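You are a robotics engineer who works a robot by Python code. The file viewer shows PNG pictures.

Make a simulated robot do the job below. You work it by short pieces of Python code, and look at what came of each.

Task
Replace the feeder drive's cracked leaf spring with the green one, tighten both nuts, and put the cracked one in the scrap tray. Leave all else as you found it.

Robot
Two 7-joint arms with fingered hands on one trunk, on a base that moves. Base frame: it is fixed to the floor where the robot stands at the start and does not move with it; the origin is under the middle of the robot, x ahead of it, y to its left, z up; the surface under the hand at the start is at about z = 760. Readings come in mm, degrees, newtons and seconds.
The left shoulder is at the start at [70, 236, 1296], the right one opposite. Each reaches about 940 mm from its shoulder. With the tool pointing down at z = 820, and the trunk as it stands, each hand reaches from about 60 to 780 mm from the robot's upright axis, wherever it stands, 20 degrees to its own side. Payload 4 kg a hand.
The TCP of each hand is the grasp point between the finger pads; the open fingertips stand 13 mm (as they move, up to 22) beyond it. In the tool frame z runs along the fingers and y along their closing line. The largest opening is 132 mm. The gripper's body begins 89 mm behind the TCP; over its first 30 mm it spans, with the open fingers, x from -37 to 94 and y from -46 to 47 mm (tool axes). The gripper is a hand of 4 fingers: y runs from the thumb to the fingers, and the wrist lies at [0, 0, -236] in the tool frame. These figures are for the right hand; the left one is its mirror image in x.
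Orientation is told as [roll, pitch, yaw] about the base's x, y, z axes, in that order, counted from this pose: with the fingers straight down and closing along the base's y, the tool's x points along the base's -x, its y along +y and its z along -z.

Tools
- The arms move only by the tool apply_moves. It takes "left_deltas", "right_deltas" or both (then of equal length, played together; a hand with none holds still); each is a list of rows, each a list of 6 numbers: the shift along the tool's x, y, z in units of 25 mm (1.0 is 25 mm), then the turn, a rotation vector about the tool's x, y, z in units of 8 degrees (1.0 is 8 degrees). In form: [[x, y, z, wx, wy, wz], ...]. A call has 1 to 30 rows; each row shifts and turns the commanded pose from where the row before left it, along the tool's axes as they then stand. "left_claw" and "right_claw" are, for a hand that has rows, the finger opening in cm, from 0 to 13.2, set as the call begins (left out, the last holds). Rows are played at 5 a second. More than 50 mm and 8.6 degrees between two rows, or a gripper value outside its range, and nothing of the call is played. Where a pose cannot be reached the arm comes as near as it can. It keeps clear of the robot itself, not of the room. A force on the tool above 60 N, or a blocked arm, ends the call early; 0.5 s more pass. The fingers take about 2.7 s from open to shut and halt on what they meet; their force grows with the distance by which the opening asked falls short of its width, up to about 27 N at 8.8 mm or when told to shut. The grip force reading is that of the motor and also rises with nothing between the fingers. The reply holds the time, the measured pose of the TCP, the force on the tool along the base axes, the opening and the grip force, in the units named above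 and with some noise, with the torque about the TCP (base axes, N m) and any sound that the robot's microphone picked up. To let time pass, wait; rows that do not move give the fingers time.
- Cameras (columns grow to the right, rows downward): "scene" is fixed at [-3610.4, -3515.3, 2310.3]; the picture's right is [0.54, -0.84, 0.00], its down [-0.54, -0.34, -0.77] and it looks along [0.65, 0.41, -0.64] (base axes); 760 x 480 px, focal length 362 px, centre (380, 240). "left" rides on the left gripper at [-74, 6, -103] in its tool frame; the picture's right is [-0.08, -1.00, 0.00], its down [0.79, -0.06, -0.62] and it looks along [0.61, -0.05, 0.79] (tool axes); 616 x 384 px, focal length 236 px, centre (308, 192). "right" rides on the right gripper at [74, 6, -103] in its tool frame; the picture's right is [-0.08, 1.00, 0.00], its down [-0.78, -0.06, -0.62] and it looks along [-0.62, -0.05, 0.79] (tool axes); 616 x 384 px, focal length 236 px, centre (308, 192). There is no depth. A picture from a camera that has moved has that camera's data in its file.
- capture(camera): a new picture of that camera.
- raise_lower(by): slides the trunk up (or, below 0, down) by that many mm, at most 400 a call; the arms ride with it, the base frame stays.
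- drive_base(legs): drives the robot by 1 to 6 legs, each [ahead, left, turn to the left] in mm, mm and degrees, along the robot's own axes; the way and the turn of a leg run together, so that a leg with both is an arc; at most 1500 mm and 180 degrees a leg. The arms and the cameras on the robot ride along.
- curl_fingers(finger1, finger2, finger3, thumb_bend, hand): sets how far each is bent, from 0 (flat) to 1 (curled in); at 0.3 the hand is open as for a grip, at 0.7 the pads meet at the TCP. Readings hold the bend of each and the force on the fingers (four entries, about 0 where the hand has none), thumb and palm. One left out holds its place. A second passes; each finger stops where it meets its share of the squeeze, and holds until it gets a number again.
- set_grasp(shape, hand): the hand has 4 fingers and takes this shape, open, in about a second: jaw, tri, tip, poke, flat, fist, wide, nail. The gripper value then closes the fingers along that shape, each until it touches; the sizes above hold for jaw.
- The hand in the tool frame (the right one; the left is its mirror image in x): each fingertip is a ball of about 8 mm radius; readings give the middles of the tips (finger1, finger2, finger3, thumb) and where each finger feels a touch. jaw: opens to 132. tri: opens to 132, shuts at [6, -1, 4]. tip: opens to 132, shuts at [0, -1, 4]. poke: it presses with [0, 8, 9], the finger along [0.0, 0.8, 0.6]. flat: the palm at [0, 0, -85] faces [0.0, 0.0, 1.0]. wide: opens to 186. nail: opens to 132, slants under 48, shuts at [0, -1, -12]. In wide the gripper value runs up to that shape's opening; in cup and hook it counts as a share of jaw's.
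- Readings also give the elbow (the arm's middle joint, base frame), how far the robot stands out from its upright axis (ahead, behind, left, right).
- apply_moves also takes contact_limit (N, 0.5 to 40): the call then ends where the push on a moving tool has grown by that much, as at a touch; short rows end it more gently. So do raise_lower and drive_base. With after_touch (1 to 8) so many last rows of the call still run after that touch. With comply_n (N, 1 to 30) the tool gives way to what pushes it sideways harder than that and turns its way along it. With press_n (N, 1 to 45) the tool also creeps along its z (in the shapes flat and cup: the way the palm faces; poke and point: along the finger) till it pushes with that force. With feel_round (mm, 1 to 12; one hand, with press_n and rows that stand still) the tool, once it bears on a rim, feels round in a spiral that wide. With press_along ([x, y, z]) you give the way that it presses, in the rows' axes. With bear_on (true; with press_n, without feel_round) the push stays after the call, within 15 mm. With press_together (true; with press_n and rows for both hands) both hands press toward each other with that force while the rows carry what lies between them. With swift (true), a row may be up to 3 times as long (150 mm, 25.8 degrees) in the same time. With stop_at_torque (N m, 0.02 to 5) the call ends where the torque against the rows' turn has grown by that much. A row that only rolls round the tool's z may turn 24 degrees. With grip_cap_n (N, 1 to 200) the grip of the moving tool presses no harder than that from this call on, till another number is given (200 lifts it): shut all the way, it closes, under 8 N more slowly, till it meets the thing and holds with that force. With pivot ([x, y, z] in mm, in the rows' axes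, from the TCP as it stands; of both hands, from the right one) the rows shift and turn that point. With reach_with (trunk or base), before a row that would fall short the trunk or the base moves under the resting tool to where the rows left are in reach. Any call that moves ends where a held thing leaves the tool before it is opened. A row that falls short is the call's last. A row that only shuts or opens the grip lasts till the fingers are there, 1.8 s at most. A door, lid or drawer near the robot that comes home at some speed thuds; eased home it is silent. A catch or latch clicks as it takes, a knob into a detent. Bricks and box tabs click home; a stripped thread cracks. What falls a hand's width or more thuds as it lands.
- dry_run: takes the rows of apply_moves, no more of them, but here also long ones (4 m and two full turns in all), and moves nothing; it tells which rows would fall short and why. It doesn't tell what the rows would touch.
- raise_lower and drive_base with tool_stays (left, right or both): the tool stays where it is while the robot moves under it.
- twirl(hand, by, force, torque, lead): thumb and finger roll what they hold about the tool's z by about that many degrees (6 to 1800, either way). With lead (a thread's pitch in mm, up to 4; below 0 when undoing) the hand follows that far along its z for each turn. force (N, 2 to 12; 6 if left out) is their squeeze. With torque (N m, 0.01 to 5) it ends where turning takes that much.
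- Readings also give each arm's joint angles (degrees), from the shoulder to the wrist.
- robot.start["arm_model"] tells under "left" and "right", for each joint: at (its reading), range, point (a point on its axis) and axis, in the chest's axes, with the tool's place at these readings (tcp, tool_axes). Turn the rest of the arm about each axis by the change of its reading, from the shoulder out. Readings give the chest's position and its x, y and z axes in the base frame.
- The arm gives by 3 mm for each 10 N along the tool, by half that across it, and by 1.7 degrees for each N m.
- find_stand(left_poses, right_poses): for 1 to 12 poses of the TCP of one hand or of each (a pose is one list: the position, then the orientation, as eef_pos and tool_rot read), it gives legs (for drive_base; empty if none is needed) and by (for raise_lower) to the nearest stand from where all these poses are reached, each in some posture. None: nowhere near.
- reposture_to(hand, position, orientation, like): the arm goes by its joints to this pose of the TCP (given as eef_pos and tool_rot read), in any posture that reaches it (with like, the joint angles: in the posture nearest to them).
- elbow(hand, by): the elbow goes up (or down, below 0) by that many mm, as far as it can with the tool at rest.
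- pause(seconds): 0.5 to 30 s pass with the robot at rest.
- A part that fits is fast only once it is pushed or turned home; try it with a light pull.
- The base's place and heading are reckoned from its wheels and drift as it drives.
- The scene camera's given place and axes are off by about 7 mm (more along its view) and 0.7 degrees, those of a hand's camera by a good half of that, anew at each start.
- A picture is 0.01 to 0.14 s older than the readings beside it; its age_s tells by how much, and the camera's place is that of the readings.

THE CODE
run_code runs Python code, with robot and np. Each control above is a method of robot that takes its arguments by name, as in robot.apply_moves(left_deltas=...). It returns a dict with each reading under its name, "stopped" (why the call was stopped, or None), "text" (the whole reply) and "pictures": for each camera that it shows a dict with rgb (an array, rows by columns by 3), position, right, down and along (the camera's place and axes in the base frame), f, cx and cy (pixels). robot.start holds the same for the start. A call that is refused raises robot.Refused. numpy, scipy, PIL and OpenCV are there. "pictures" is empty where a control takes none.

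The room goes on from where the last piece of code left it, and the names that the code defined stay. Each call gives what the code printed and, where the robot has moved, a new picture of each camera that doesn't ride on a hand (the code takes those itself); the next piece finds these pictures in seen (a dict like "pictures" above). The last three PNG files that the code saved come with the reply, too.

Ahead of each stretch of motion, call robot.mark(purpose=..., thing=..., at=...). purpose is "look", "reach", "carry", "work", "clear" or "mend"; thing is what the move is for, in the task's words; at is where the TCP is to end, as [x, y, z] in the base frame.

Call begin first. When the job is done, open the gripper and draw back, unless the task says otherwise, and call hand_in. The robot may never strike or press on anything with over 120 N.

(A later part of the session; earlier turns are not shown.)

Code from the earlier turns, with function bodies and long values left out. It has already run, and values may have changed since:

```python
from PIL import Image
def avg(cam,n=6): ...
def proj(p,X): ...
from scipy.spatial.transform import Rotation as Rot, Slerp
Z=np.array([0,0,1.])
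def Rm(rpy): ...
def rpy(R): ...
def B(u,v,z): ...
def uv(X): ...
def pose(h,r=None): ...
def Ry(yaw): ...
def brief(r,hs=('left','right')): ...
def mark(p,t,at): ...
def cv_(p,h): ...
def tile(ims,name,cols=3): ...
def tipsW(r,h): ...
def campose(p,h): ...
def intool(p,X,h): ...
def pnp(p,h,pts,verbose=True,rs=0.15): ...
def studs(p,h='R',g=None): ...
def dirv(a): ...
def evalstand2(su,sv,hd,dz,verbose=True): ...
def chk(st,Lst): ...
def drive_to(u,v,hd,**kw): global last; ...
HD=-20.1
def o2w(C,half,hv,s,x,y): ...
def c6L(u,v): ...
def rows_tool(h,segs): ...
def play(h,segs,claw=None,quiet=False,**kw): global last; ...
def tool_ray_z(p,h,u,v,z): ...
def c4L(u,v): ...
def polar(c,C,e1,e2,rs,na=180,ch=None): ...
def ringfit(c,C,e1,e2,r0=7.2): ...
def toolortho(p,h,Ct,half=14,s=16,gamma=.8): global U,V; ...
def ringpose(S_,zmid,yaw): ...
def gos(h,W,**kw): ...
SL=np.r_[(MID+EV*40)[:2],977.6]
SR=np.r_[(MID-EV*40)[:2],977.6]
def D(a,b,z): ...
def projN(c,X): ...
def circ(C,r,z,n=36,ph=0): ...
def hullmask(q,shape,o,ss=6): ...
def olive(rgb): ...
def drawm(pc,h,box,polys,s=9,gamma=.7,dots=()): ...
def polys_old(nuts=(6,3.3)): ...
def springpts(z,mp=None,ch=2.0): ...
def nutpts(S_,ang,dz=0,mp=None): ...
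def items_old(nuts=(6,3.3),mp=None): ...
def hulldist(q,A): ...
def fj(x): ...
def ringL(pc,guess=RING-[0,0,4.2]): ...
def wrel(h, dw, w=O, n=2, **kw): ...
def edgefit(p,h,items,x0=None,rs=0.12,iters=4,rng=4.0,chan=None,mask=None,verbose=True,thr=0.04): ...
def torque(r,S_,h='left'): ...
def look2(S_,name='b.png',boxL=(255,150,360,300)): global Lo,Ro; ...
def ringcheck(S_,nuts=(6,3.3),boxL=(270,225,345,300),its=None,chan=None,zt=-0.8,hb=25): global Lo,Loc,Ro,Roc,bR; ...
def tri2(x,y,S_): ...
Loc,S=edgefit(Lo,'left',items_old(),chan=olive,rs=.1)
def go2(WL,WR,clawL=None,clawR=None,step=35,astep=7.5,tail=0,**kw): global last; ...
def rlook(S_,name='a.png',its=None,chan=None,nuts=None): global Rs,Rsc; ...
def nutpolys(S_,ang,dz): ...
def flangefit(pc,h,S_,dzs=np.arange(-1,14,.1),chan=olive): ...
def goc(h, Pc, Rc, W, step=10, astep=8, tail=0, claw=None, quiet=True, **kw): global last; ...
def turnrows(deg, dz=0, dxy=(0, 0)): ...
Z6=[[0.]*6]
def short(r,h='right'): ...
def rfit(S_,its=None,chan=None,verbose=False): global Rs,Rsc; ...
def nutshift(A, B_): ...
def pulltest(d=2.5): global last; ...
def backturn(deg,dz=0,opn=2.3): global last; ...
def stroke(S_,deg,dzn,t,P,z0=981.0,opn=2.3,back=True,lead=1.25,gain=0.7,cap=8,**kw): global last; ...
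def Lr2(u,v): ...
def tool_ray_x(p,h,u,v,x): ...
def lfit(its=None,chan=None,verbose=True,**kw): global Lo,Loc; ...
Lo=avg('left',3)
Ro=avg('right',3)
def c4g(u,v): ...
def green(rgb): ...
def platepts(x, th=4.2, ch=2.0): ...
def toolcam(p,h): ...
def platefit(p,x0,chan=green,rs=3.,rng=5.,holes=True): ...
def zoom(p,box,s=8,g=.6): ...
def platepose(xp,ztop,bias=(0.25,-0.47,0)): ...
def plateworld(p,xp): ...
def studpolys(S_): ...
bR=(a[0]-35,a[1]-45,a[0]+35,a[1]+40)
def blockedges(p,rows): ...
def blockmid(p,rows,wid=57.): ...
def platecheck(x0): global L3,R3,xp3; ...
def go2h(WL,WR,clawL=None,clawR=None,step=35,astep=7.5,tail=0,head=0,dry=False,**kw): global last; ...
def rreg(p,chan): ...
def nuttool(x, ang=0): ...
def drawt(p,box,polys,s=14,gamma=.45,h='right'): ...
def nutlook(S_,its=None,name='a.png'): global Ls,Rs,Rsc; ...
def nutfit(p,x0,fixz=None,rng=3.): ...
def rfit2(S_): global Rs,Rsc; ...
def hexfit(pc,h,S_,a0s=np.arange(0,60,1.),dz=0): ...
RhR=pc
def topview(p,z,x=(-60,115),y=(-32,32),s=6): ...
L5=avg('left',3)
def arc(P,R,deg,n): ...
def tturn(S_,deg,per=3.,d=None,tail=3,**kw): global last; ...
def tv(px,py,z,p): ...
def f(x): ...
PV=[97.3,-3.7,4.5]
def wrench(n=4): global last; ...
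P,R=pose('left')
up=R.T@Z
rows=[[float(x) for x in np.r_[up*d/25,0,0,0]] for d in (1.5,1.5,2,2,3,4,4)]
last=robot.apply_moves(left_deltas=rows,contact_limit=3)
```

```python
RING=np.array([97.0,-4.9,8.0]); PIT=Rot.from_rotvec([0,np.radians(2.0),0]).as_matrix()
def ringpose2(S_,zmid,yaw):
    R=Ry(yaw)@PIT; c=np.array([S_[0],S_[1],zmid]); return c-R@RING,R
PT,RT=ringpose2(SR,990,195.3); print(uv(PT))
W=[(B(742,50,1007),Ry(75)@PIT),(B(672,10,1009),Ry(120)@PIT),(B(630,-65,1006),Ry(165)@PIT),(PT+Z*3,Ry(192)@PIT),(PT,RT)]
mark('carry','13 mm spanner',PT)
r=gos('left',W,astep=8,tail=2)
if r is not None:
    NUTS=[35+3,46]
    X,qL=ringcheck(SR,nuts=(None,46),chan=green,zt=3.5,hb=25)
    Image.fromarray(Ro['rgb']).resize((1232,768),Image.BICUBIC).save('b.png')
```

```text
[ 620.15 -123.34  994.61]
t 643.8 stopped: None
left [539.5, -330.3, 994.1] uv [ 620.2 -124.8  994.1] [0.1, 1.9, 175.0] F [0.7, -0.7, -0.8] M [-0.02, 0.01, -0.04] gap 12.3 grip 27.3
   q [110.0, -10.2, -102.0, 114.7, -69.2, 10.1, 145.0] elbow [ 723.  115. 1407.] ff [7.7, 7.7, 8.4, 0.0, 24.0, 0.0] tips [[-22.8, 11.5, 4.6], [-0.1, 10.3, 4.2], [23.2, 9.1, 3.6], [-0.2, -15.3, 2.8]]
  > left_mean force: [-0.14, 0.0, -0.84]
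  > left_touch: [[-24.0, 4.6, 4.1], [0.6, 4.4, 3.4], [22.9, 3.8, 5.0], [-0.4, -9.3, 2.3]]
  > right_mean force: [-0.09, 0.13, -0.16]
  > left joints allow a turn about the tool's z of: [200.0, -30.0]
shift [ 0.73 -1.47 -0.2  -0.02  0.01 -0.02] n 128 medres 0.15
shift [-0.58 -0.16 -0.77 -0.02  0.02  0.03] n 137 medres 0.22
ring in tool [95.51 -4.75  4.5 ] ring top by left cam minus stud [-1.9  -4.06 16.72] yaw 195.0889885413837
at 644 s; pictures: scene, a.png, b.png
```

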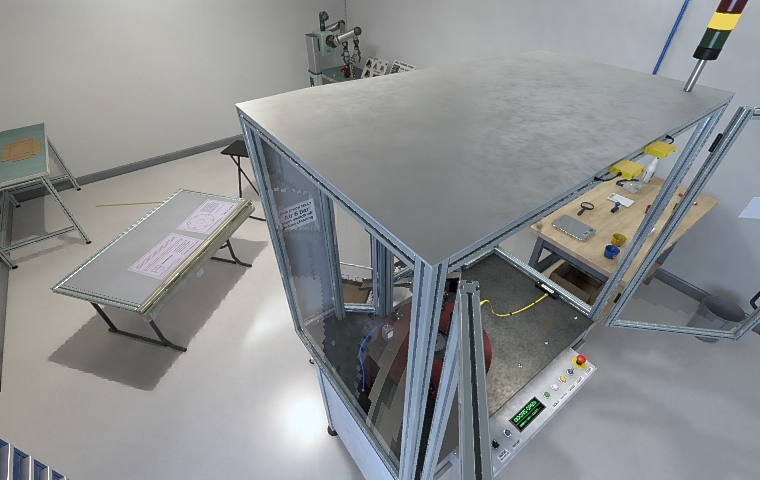

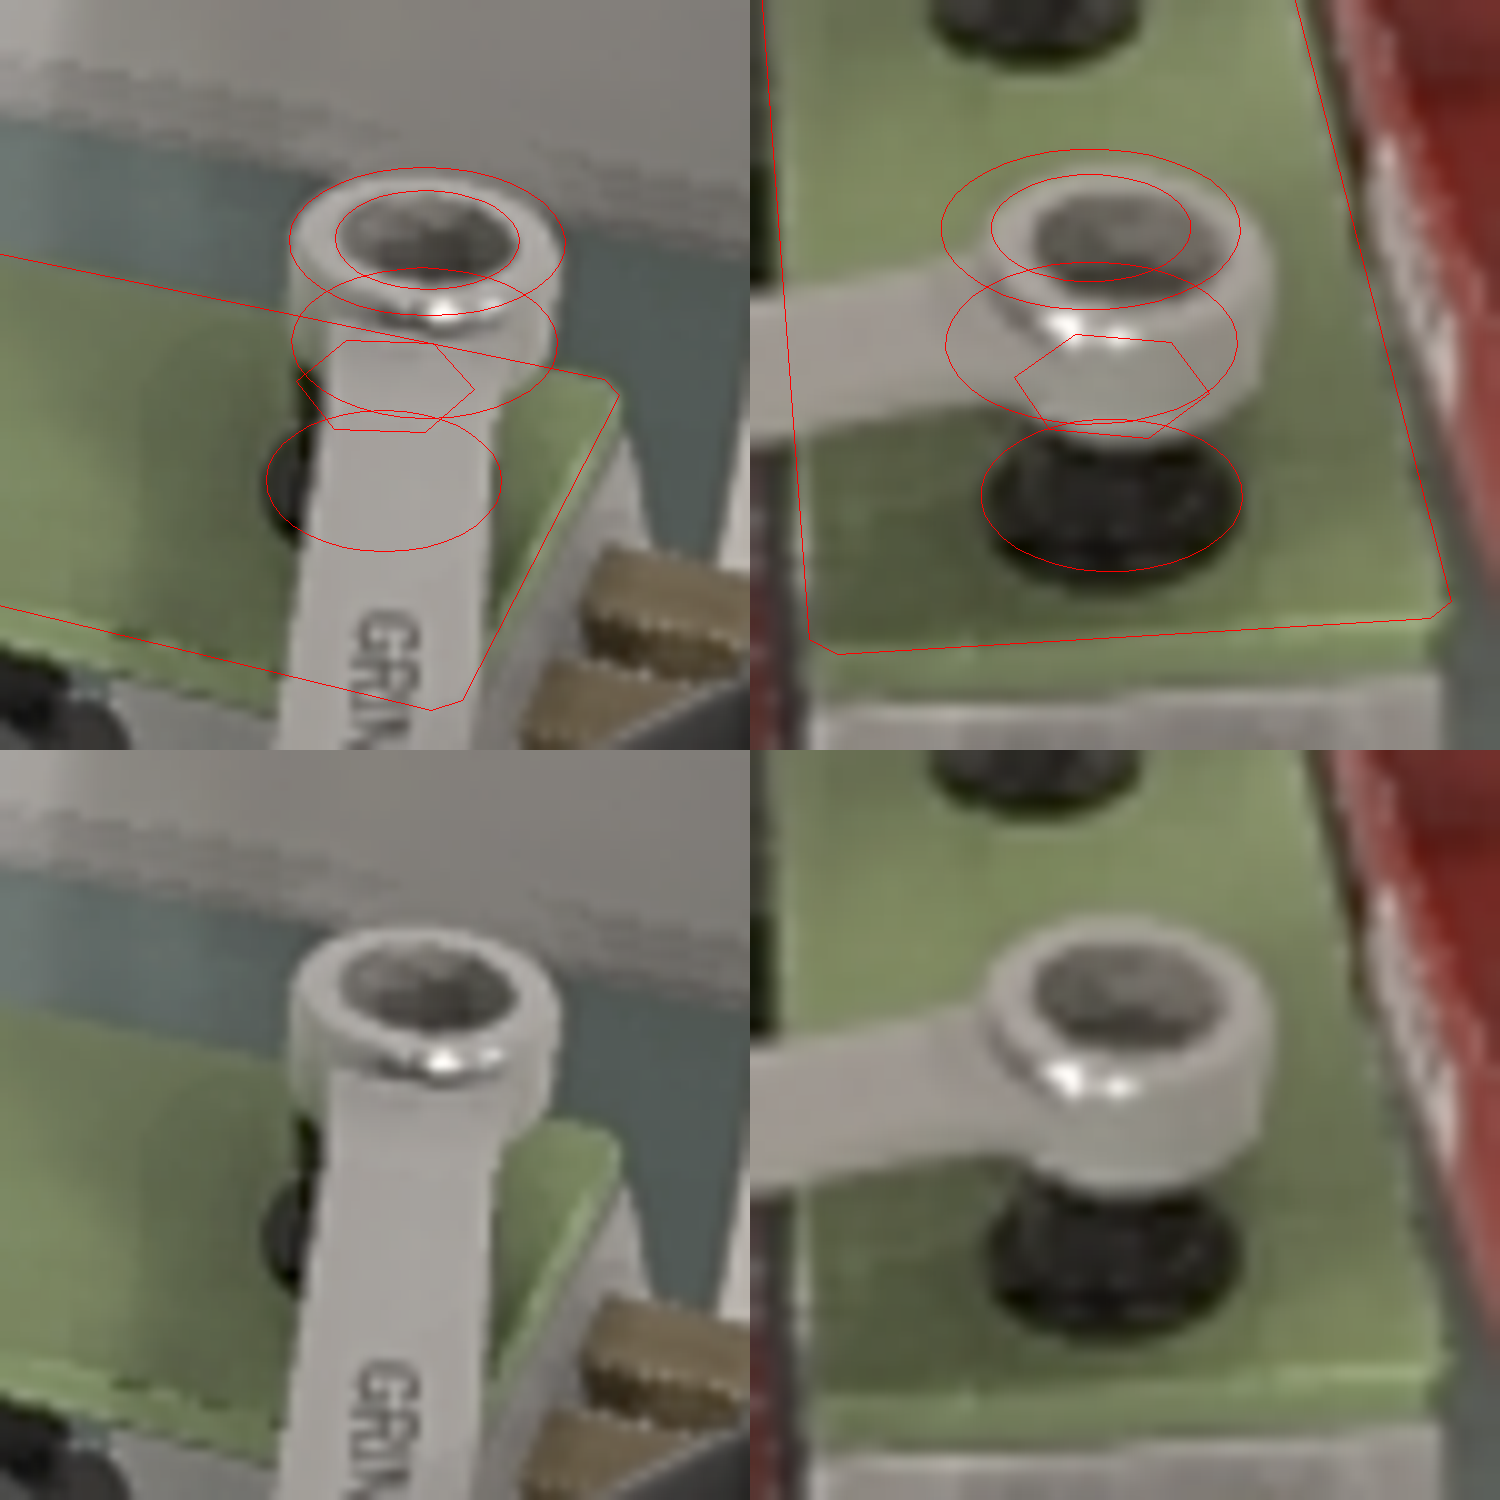

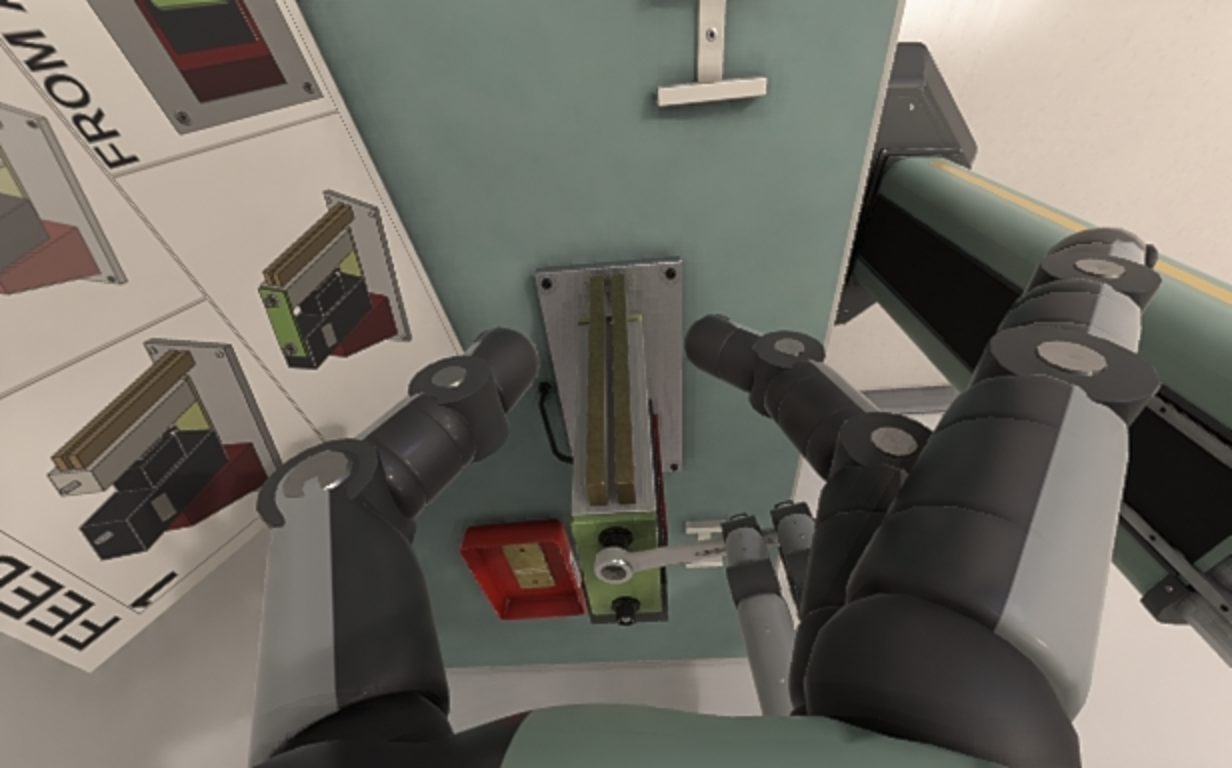

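```python
X=tri2(1128,246,SR)
P,R=campose(Loc,'left'); e=X-SR; d=R.T@np.array([-e[0],-e[1],12.3-e[2]]); print(d)
mark('carry','13 mm spanner',P+R@d)
last=robot.apply_moves(left_deltas=[[float(x) for x in np.r_[d*f/25,0,0,0]] for f in (.55,.45)]+Z6*2); short(last,'left')
rt=intool(Loc,X,'left'); RING=rt+[0,0,4.5]
X,qL=ringcheck(SR,nuts=(None,46),chan=green,zt=rt[2],hb=25)
```

```text
ring top [713.58 -96.14 992.39] [array([-0.1, -0.2]), array([-0.1,  0.2])] minus stud [ 0.94 -3.18 14.79] in tool [96.84 -4.77  5.53]
[-0.17 -3.32  2.47]
t 644.6 None uv [ 617.9 -120.6  991.7] yaw 195.1 F [-0.3, 0.0, -0.8] Mz -0.01 gap 12.3 ff 7.7 24.0 j7 145.4 [[-23.8, 5.4, 4.0], [0.6, 4.2, 3.9], [22.1, 4.5, 4.8], [-0.3, -10.2, 3.0]]
shift [ 0.84 -1.57  0.32 -0.01 -0.   -0.02] n 134 medres 0.14
shift [-0.59 -0.27 -0.78 -0.02  0.02  0.02] n 136 medres 0.2
ring in tool [98.96 -4.99  6.53] ring top by left cam minus stud [ 0.55  1.62 11.65] yaw 195.21835065564022
at 645 s; pictures: scene, a.png
```

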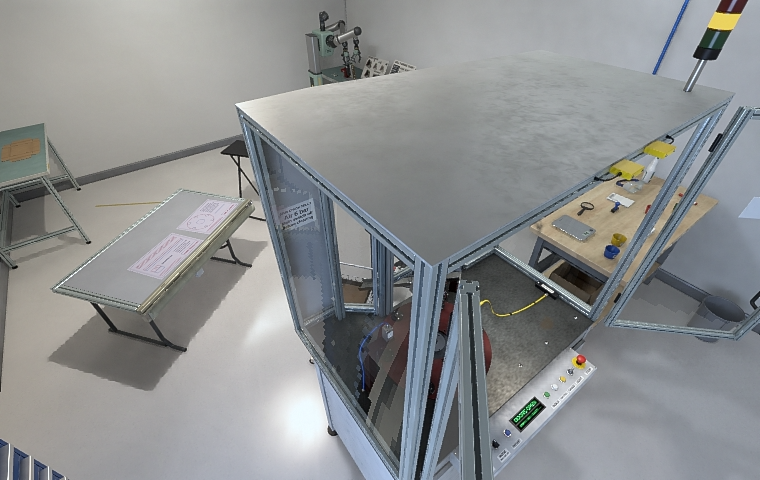

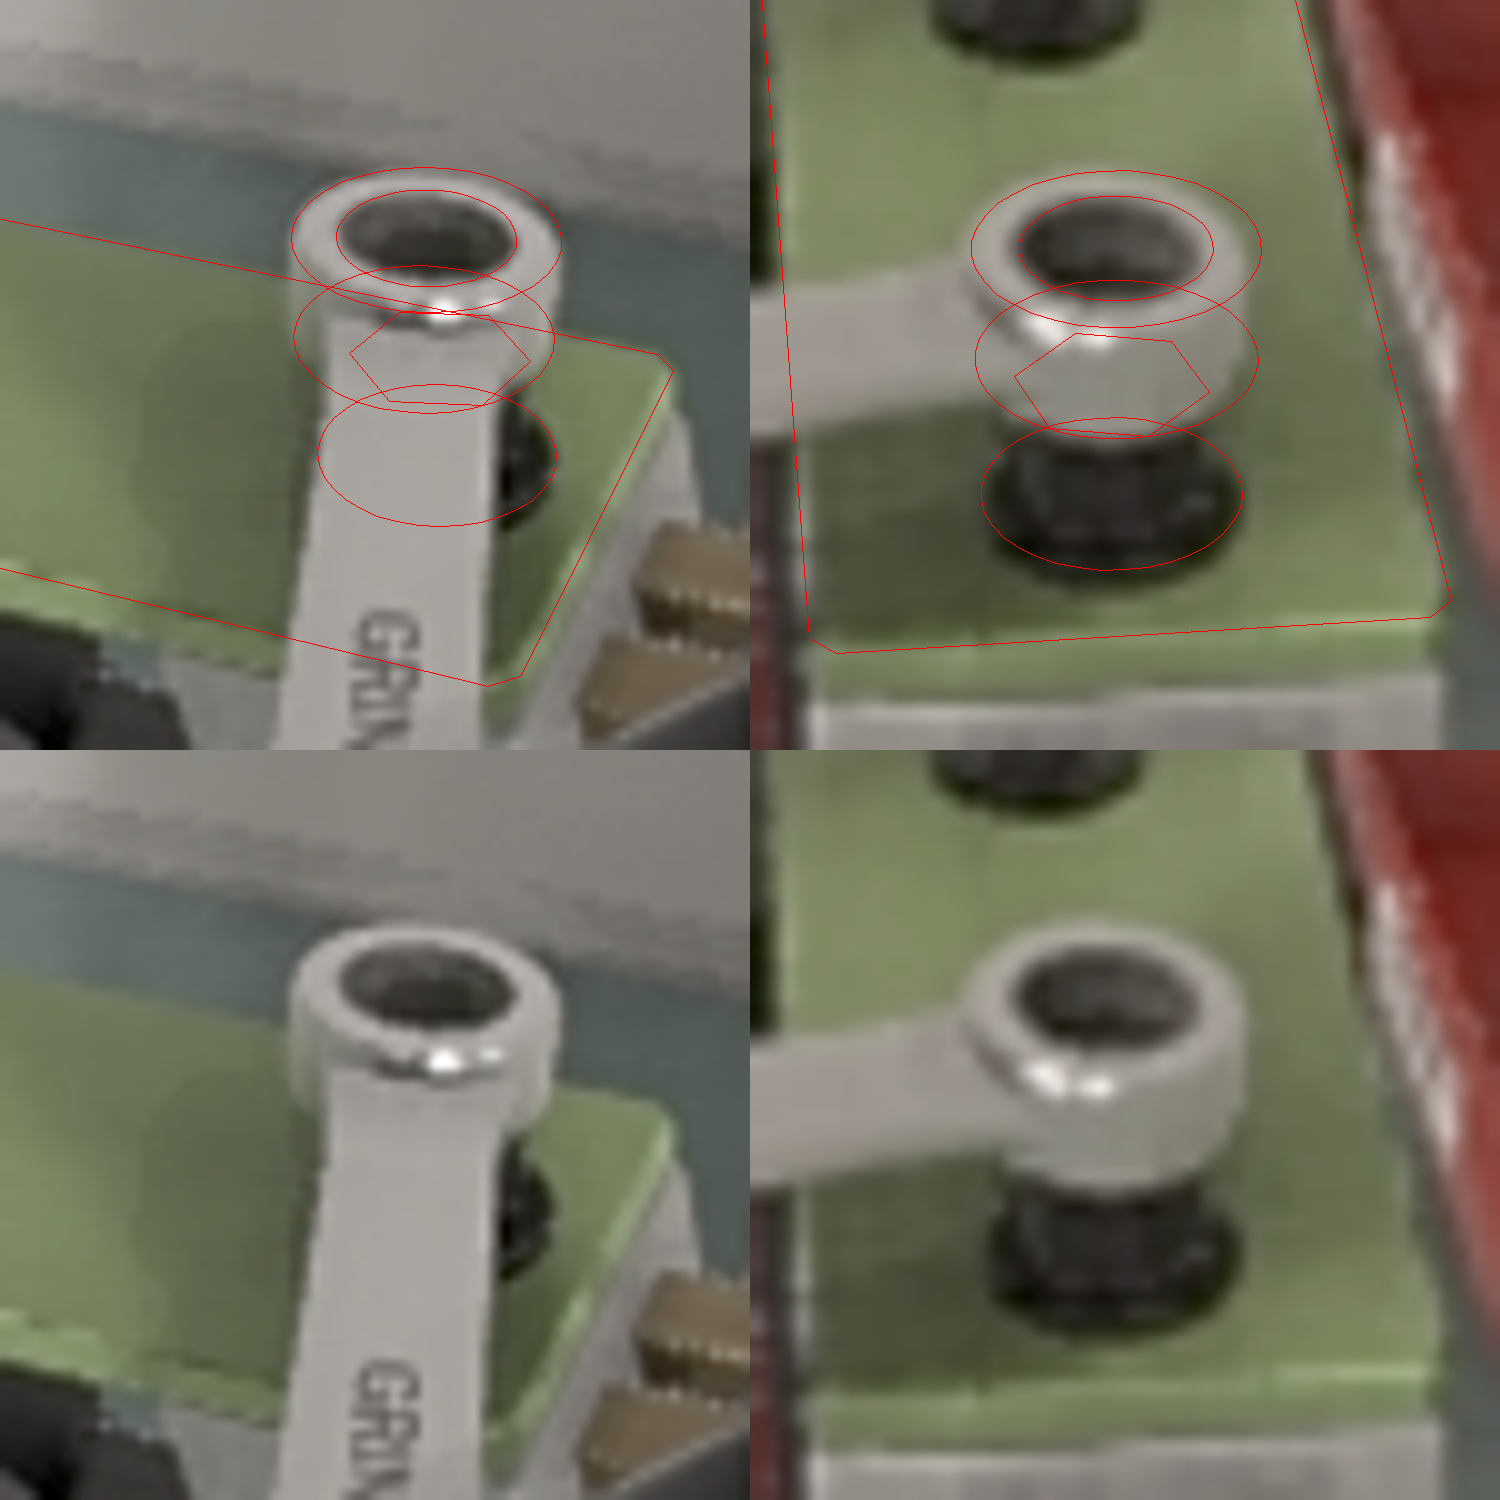

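```python
X=tri2(1106,250,SR)
P,R=campose(Loc,'left'); e=X-SR; d=R.T@np.array([-e[0],-e[1],0])*0.9; dn=R.T@(-Z); print(d)
PV=[97.0,-4.9,9.5]
mark('work','right nut',P-Z*12)
tot=e[2]+977.6-980.0
rows=[[float(x) for x in np.r_[(d+dn*0.3)/25,0,1.0/8,0]]]+Z6
last=robot.apply_moves(left_deltas=rows,pivot=PV); short(last,'left')
X,qL=ringcheck(SR,nuts=(None,46),chan=green,zt=5.5,hb=25)
```

```text
ring top [712.43 -91.66 989.49] [array([-0.1, -0.3]), array([-0.1,  0.2])] minus stud [-0.21  1.31 11.89] in tool [96.57 -4.79  5.26]
[-0.13  1.18  0.  ]
t 645.5 None uv [ 619.9 -122.1  989.5] yaw 195.3 F [0.1, -0.5, -0.8] Mz 0.02 gap 12.3 ff 7.8 23.9 j7 146.1 [[-23.6, 5.5, 5.0], [0.4, 4.1, 4.1], [22.7, 4.4, 5.7], [-0.2, -9.9, 2.9]]
shift [ 0.57 -1.85 -1.02 -0.02  0.03 -0.02] n 138 medres 0.19
shift [-0.58 -0.28 -0.85 -0.02  0.01  0.03] n 131 medres 0.2
ring in tool [98.5  -4.92  6.53] ring top by left cam minus stud [-0.25 -0.1  12.28] yaw 195.21994133451784
at 645 s; pictures: scene, a.png
```

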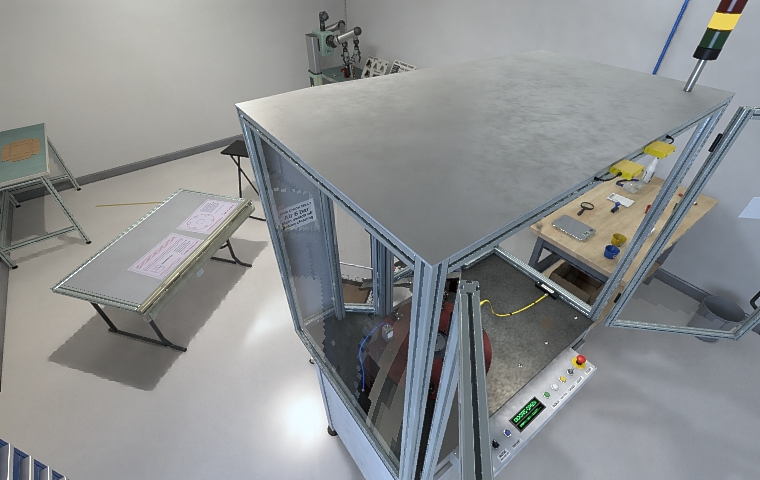

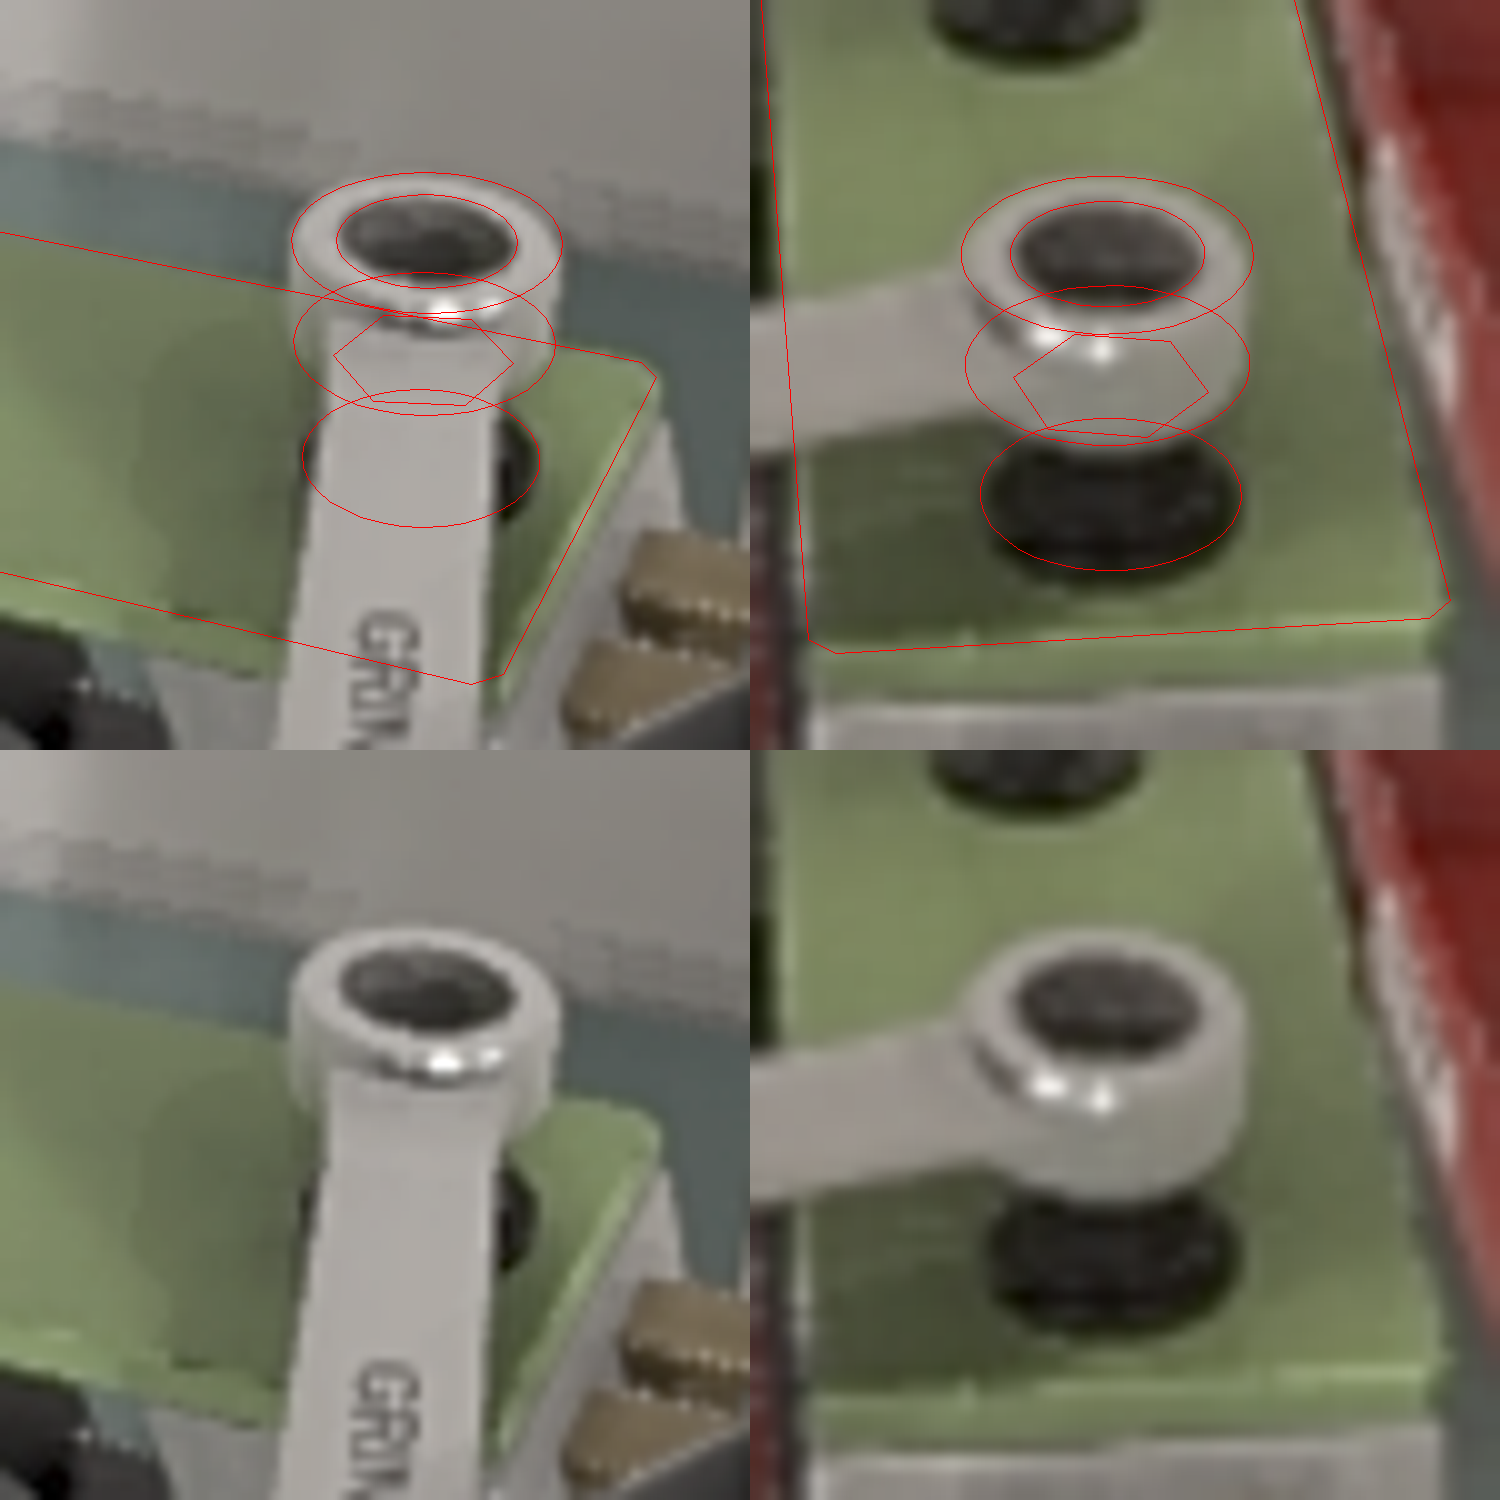

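```python
P,R=campose(Loc,'left'); dn=R.T@(-Z); d=R.T@B(0.2,0,0)
rows=[[float(x) for x in np.r_[(dn*0.6+d)/25,0,0,0]]]+[[float(x) for x in np.r_[dn*s/25,0,0,0]] for s in [0.8]*4+[1.35]*5]+Z6*2
last=robot.apply_moves(left_deltas=rows,contact_limit=2.5); brief(last,('left',))
X,qL=ringcheck(SR,nuts=(None,None),chan=green,zt=5.0,hb=25)
```

```text
t 648.0 stopped: None
left [539.5, -327.0, 978.8] uv [ 619.  -121.7  978.8] [0.1, 3.2, 175.1] F [0.2, 0.5, 0.5] M [-0.02, -0.12, -0.01] gap 12.5 grip 27.2
   q [108.8, -11.4, -103.7, 115.1, -69.1, 7.4, 146.0] elbow [ 724.  107. 1399.] ff [7.4, 8.8, 9.4, 0.0, 25.6, 0.0] tips [[-22.8, 11.5, 4.6], [0.0, 8.3, 4.1], [22.6, 9.3, 3.9], [-0.2, -15.3, 2.8]]
  > left_mean force: [0.77, -0.42, 0.56]
  > left_touch: [[-24.3, 4.7, 5.0], [-0.3, 3.7, 4.3], [22.4, 2.4, 3.1], [-0.5, -9.9, 3.7]]
  > right_mean force: [0.38, 0.06, 0.13]
  > left joints allow a turn about the tool's z of: [180.0, -30.0]
shift [ 0.81 -0.96 -0.49 -0.01  0.02 -0.01] n 130 medres 0.15
shift [-0.53 -0.11 -0.76 -0.02  0.01  0.03] n 101 medres 0.15
ring in tool [97.28 -4.4   6.53] ring top by left cam minus stud [-1.46 -1.24  2.2 ] yaw 195.1490537319107
at 648 s; pictures: scene, a.png
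```

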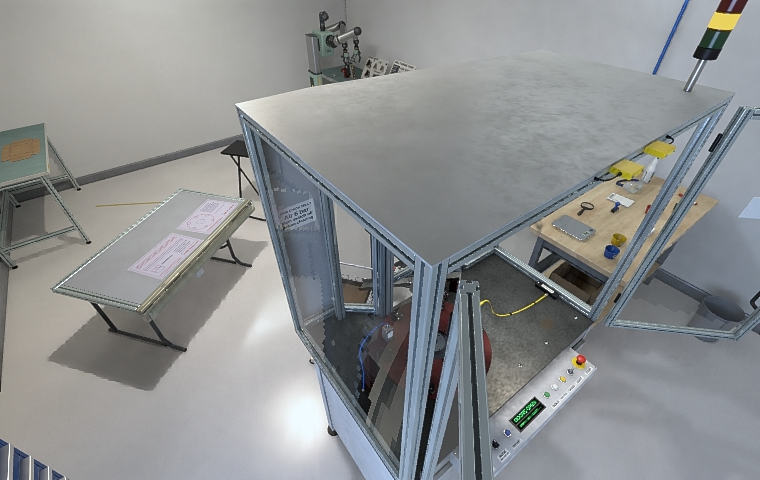

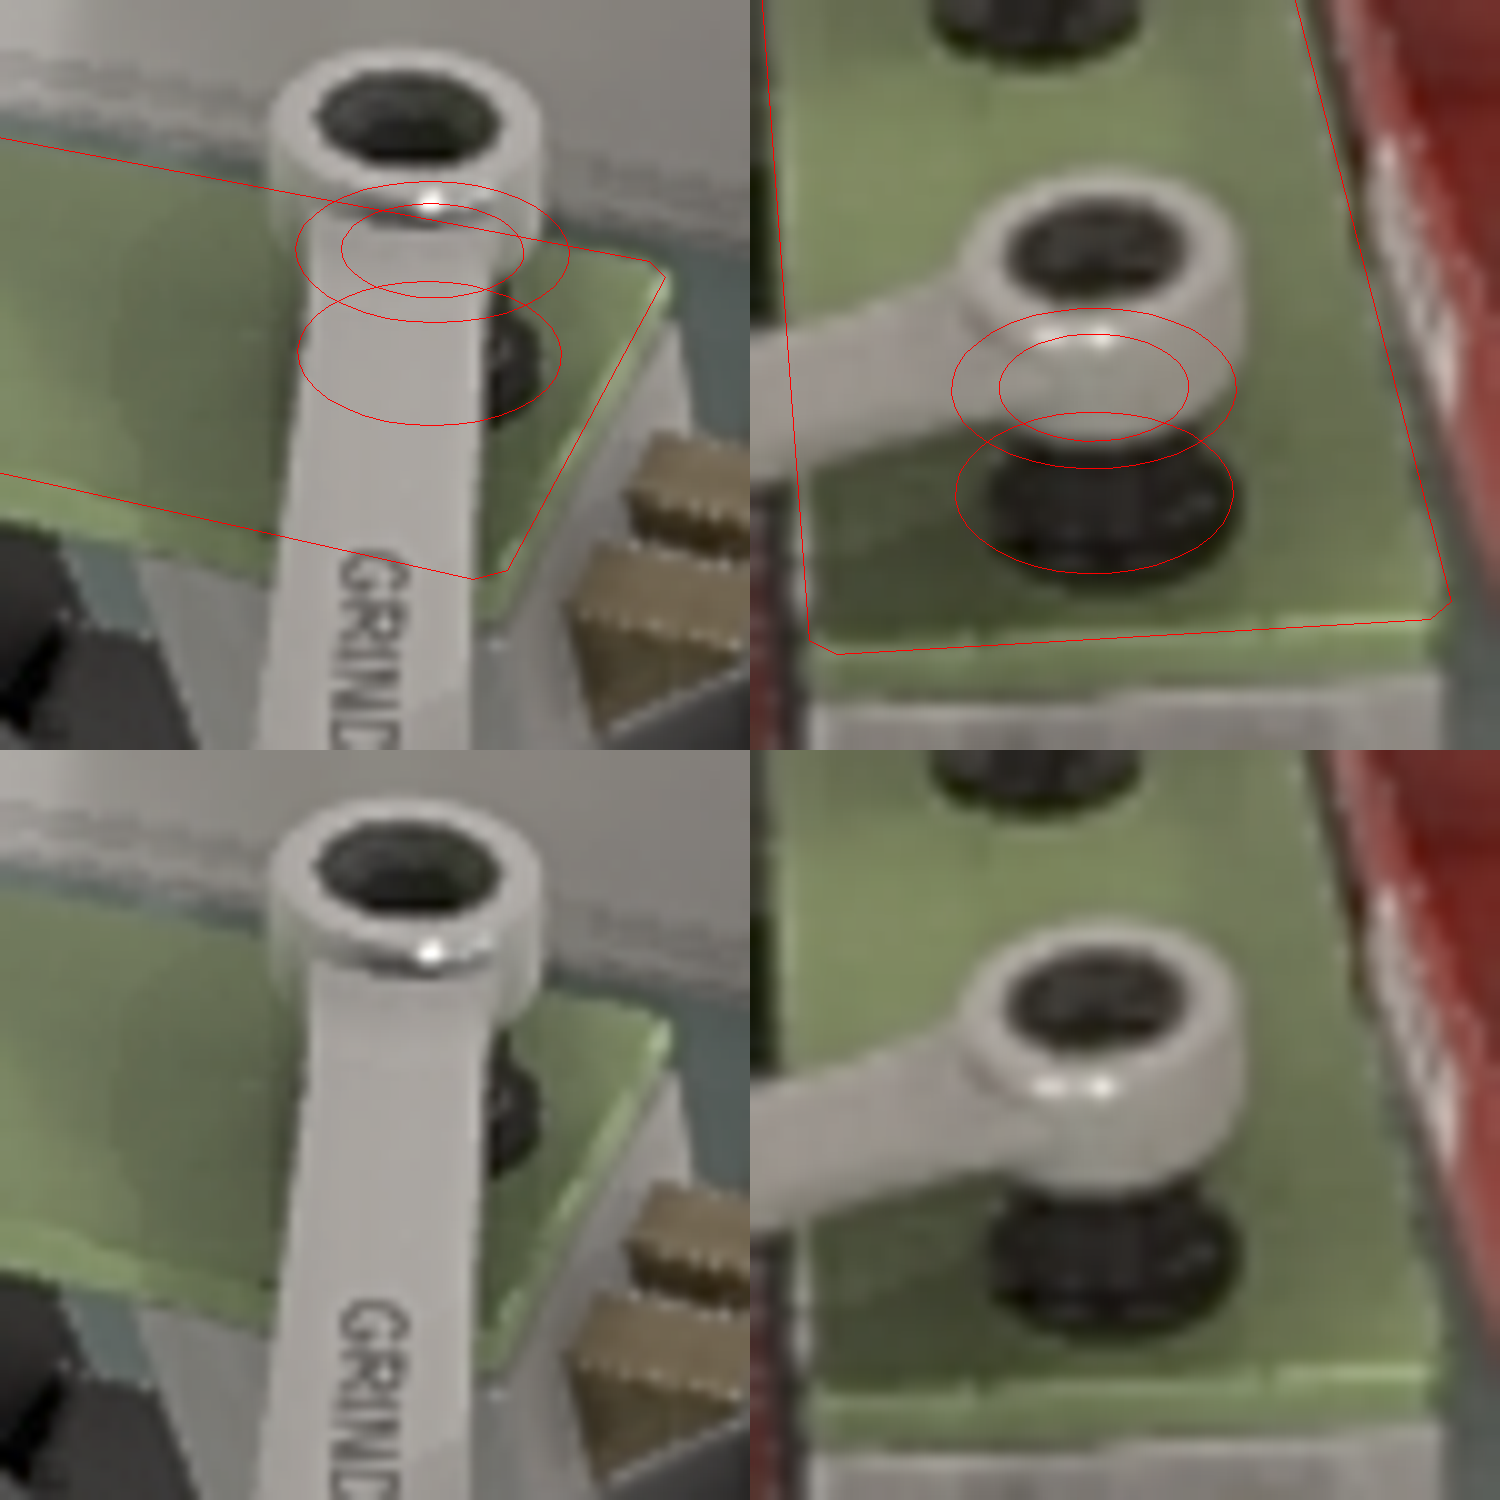

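```python
Loc,S=edgefit(Lo,'left',items_old((None,46)),chan=green,rs=.1); Roc,S=edgefit(Ro,'right',items_old((None,46)),chan=green,rs=.1)
qL=np.array([345-408/10,300-120/10]); X=tri2(1096,250,SR)
P,R=campose(Loc,'left'); print(uv(P),rpy(R)-[0,0,HD], 'stud in tool',intool(Loc,SR,'left'))
print(hexfit(RhR,'right',SR))
tile([drawm(Loc,'left',(270,225,345,300),nutpolys(SR,46,0),10,gamma=.45),drawm(Roc,'right',bR,nutpolys(SR,46,0),15,gamma=.45),topview(L5,0.5,s=4),topview(Lo,0.5,s=4)],'a.png',2)
```

```text
shift [ 0.92 -1.05 -0.6  -0.01  0.02 -0.01] n 147 medres 0.15
shift [-0.58 -0.23 -0.73 -0.02  0.01  0.03] n 135 medres 0.18
ring top [711.61 -91.94 989.64] [array([-0. , -0.1]), array([-0. ,  0.1])] minus stud [-1.02  1.03 12.04] in tool [96.34 -6.38 -4.88]
[ 620.71 -123.18  979.28] [  0.24   3.28 195.15] stud in tool [96.37 -5.18  7.19]
(np.float64(46.22673797546583), np.float64(-1.2053430900066027), np.float64(-0.039761281349063024))
at 648 s; pictures: a.png
```

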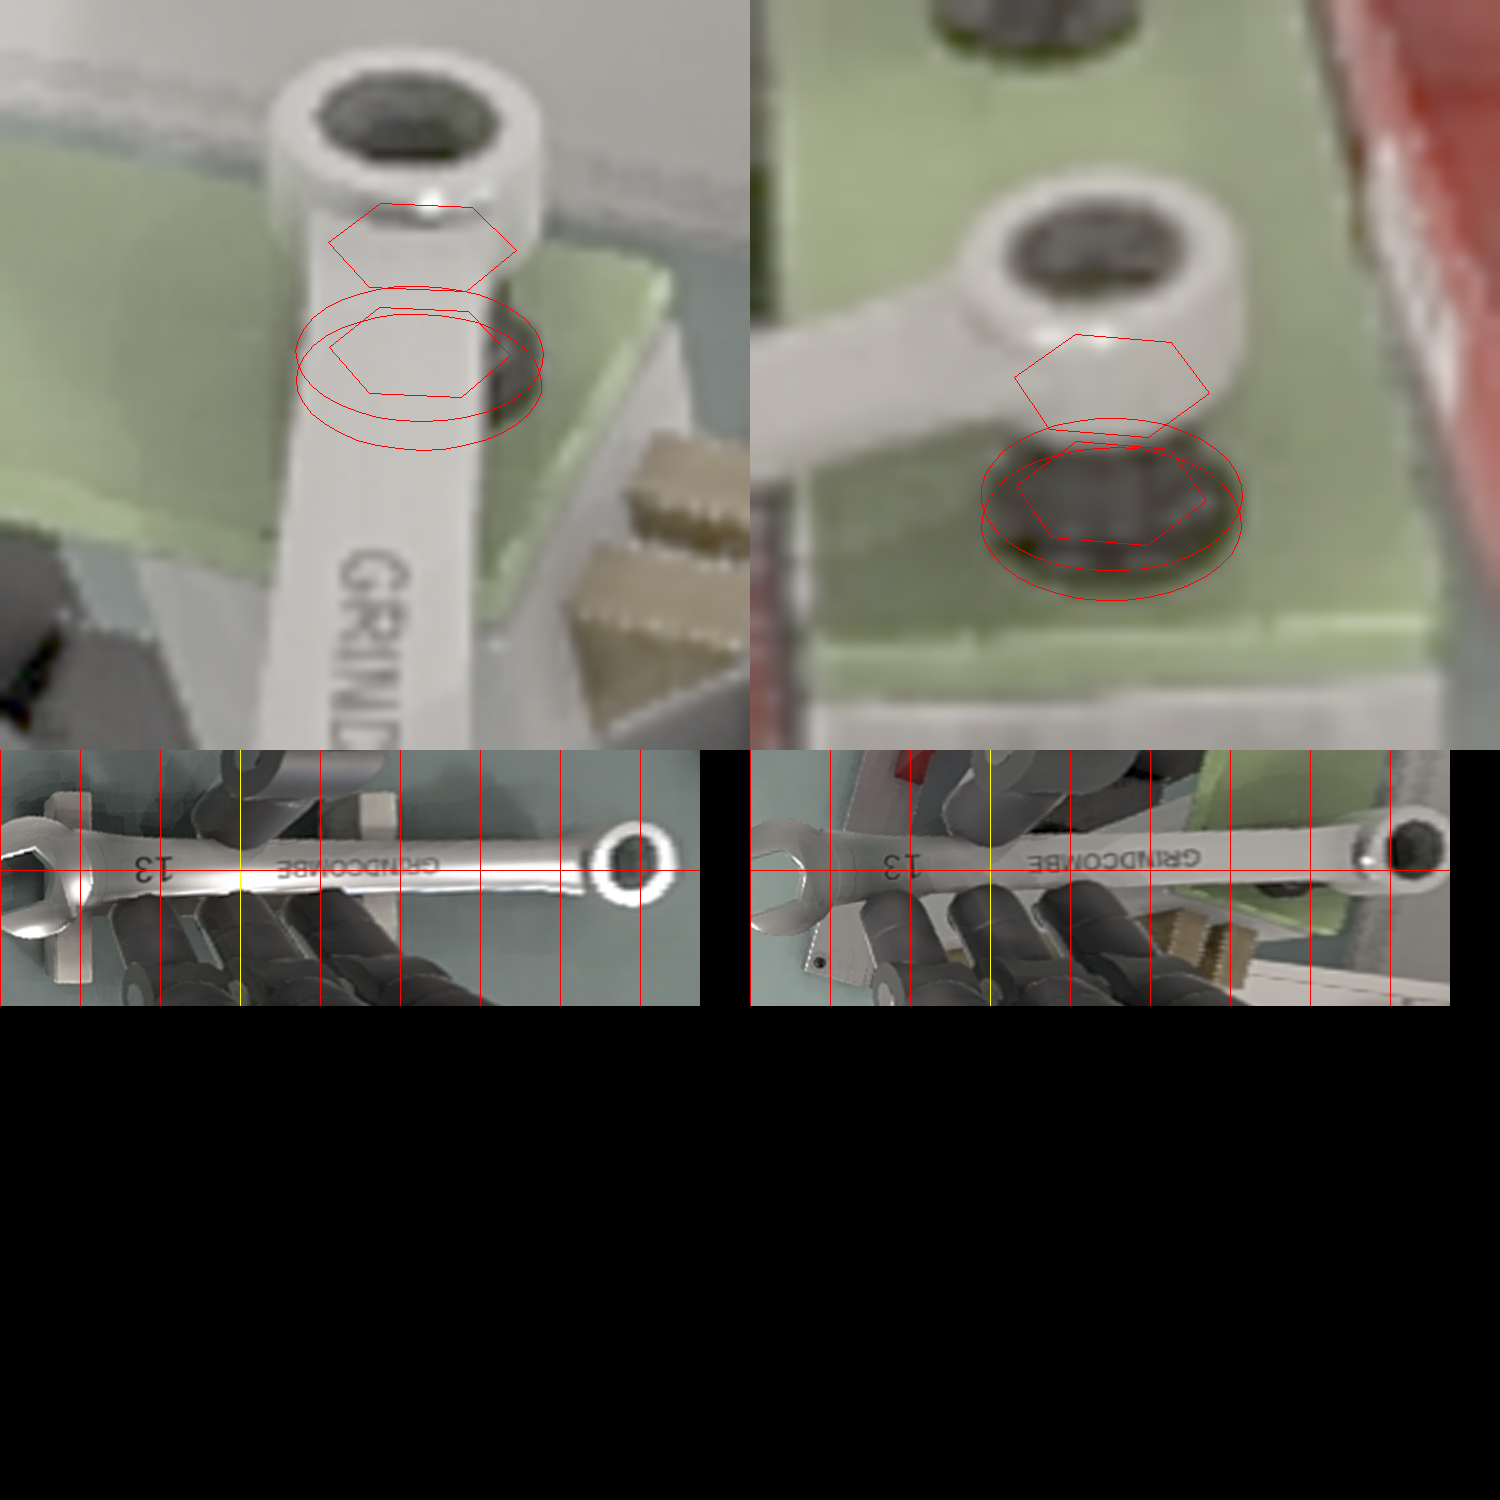

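```python
P,R=campose(Loc,'left')
Rn=R@Rot.from_rotvec([0,np.radians(-3.3),0]).as_matrix(); Pn=P+Z*8.6+R[:,1]*0.5+B(0,0,0)
e=(P-SR); e[2]=0; e/=np.linalg.norm(e); Pn=Pn+e*0.3
mark('mend','right nut',Pn)
goc('left',P,R,[(Pn,Rn)],step=2.5,tail=3,quiet=False)
def ringcheck2(S_):
    global Lo,Ro,Loc,Roc,bR
    Lo=avg('left',4); Ro=avg('right',4); its=items_old((None,46))
    Loc,S=edgefit(Lo,'left',its,chan=green,rs=.1,verbose=False); Roc,S=edgefit(Ro,'right',its,chan=green,rs=.1,verbose=False)
    a=proj(cv_(Roc,'R'),S_+[0,0,3]).astype(int); bR=(a[0]-25,a[1]-25,a[0]+25,a[1]+25)
    P,R=campose(Loc,'left'); print('tcp',uv(P),rpy(R)-[0,0,HD],'stud in tool',intool(Loc,S_,'left'))
    pl=[circ(S_,7.2,988.5),circ(S_,10.8,988.5),circ(S_,10.25,969.6)]
    tile([drawm(Loc,'left',(270,225,345,300),pl,10),drawm(Roc,'right',bR,pl,15),drawm(Loc,'left',(270,225,345,300),[],10),drawm(Roc,'right',bR,[],15)],'a.png',2)
ringcheck2(SR)
```

```text
t 649.9 stopped: None
left [540.2, -327.0, 986.4] uv [ 619.7 -121.4  986.4] [0.1, 0.0, 175.2] F [-0.5, 0.7, 0.2] M [-0.02, -0.08, 0.0] gap 11.9 grip 27.3
   q [108.3, -8.8, -102.7, 114.8, -68.3, 9.8, 143.8] elbow [ 729.  126. 1398.] ff [7.6, 9.0, 8.0, 0.1, 24.9, 0.0] tips [[-22.8, 11.5, 4.6], [0.0, 8.3, 4.1], [22.9, 8.3, 4.7], [-0.2, -15.3, 2.8]]
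  > left_mean force: [0.21, 0.06, 0.23]
  > left_touch: [[-24.0, 4.2, 4.1], [0.6, 3.5, 3.1], [22.3, 2.8, 4.0], [0.4, -10.3, 2.9]]
  > right_mean force: [-0.07, -0.02, -0.26]
  > left joints allow a turn about the tool's z of: [220.0, -30.0]
tcp [ 620.25 -123.35  987.27] [  0.24  -0.11 195.18] stud in tool [97.13 -5.17  9.47]
at 650 s; pictures: scene, a.png
```

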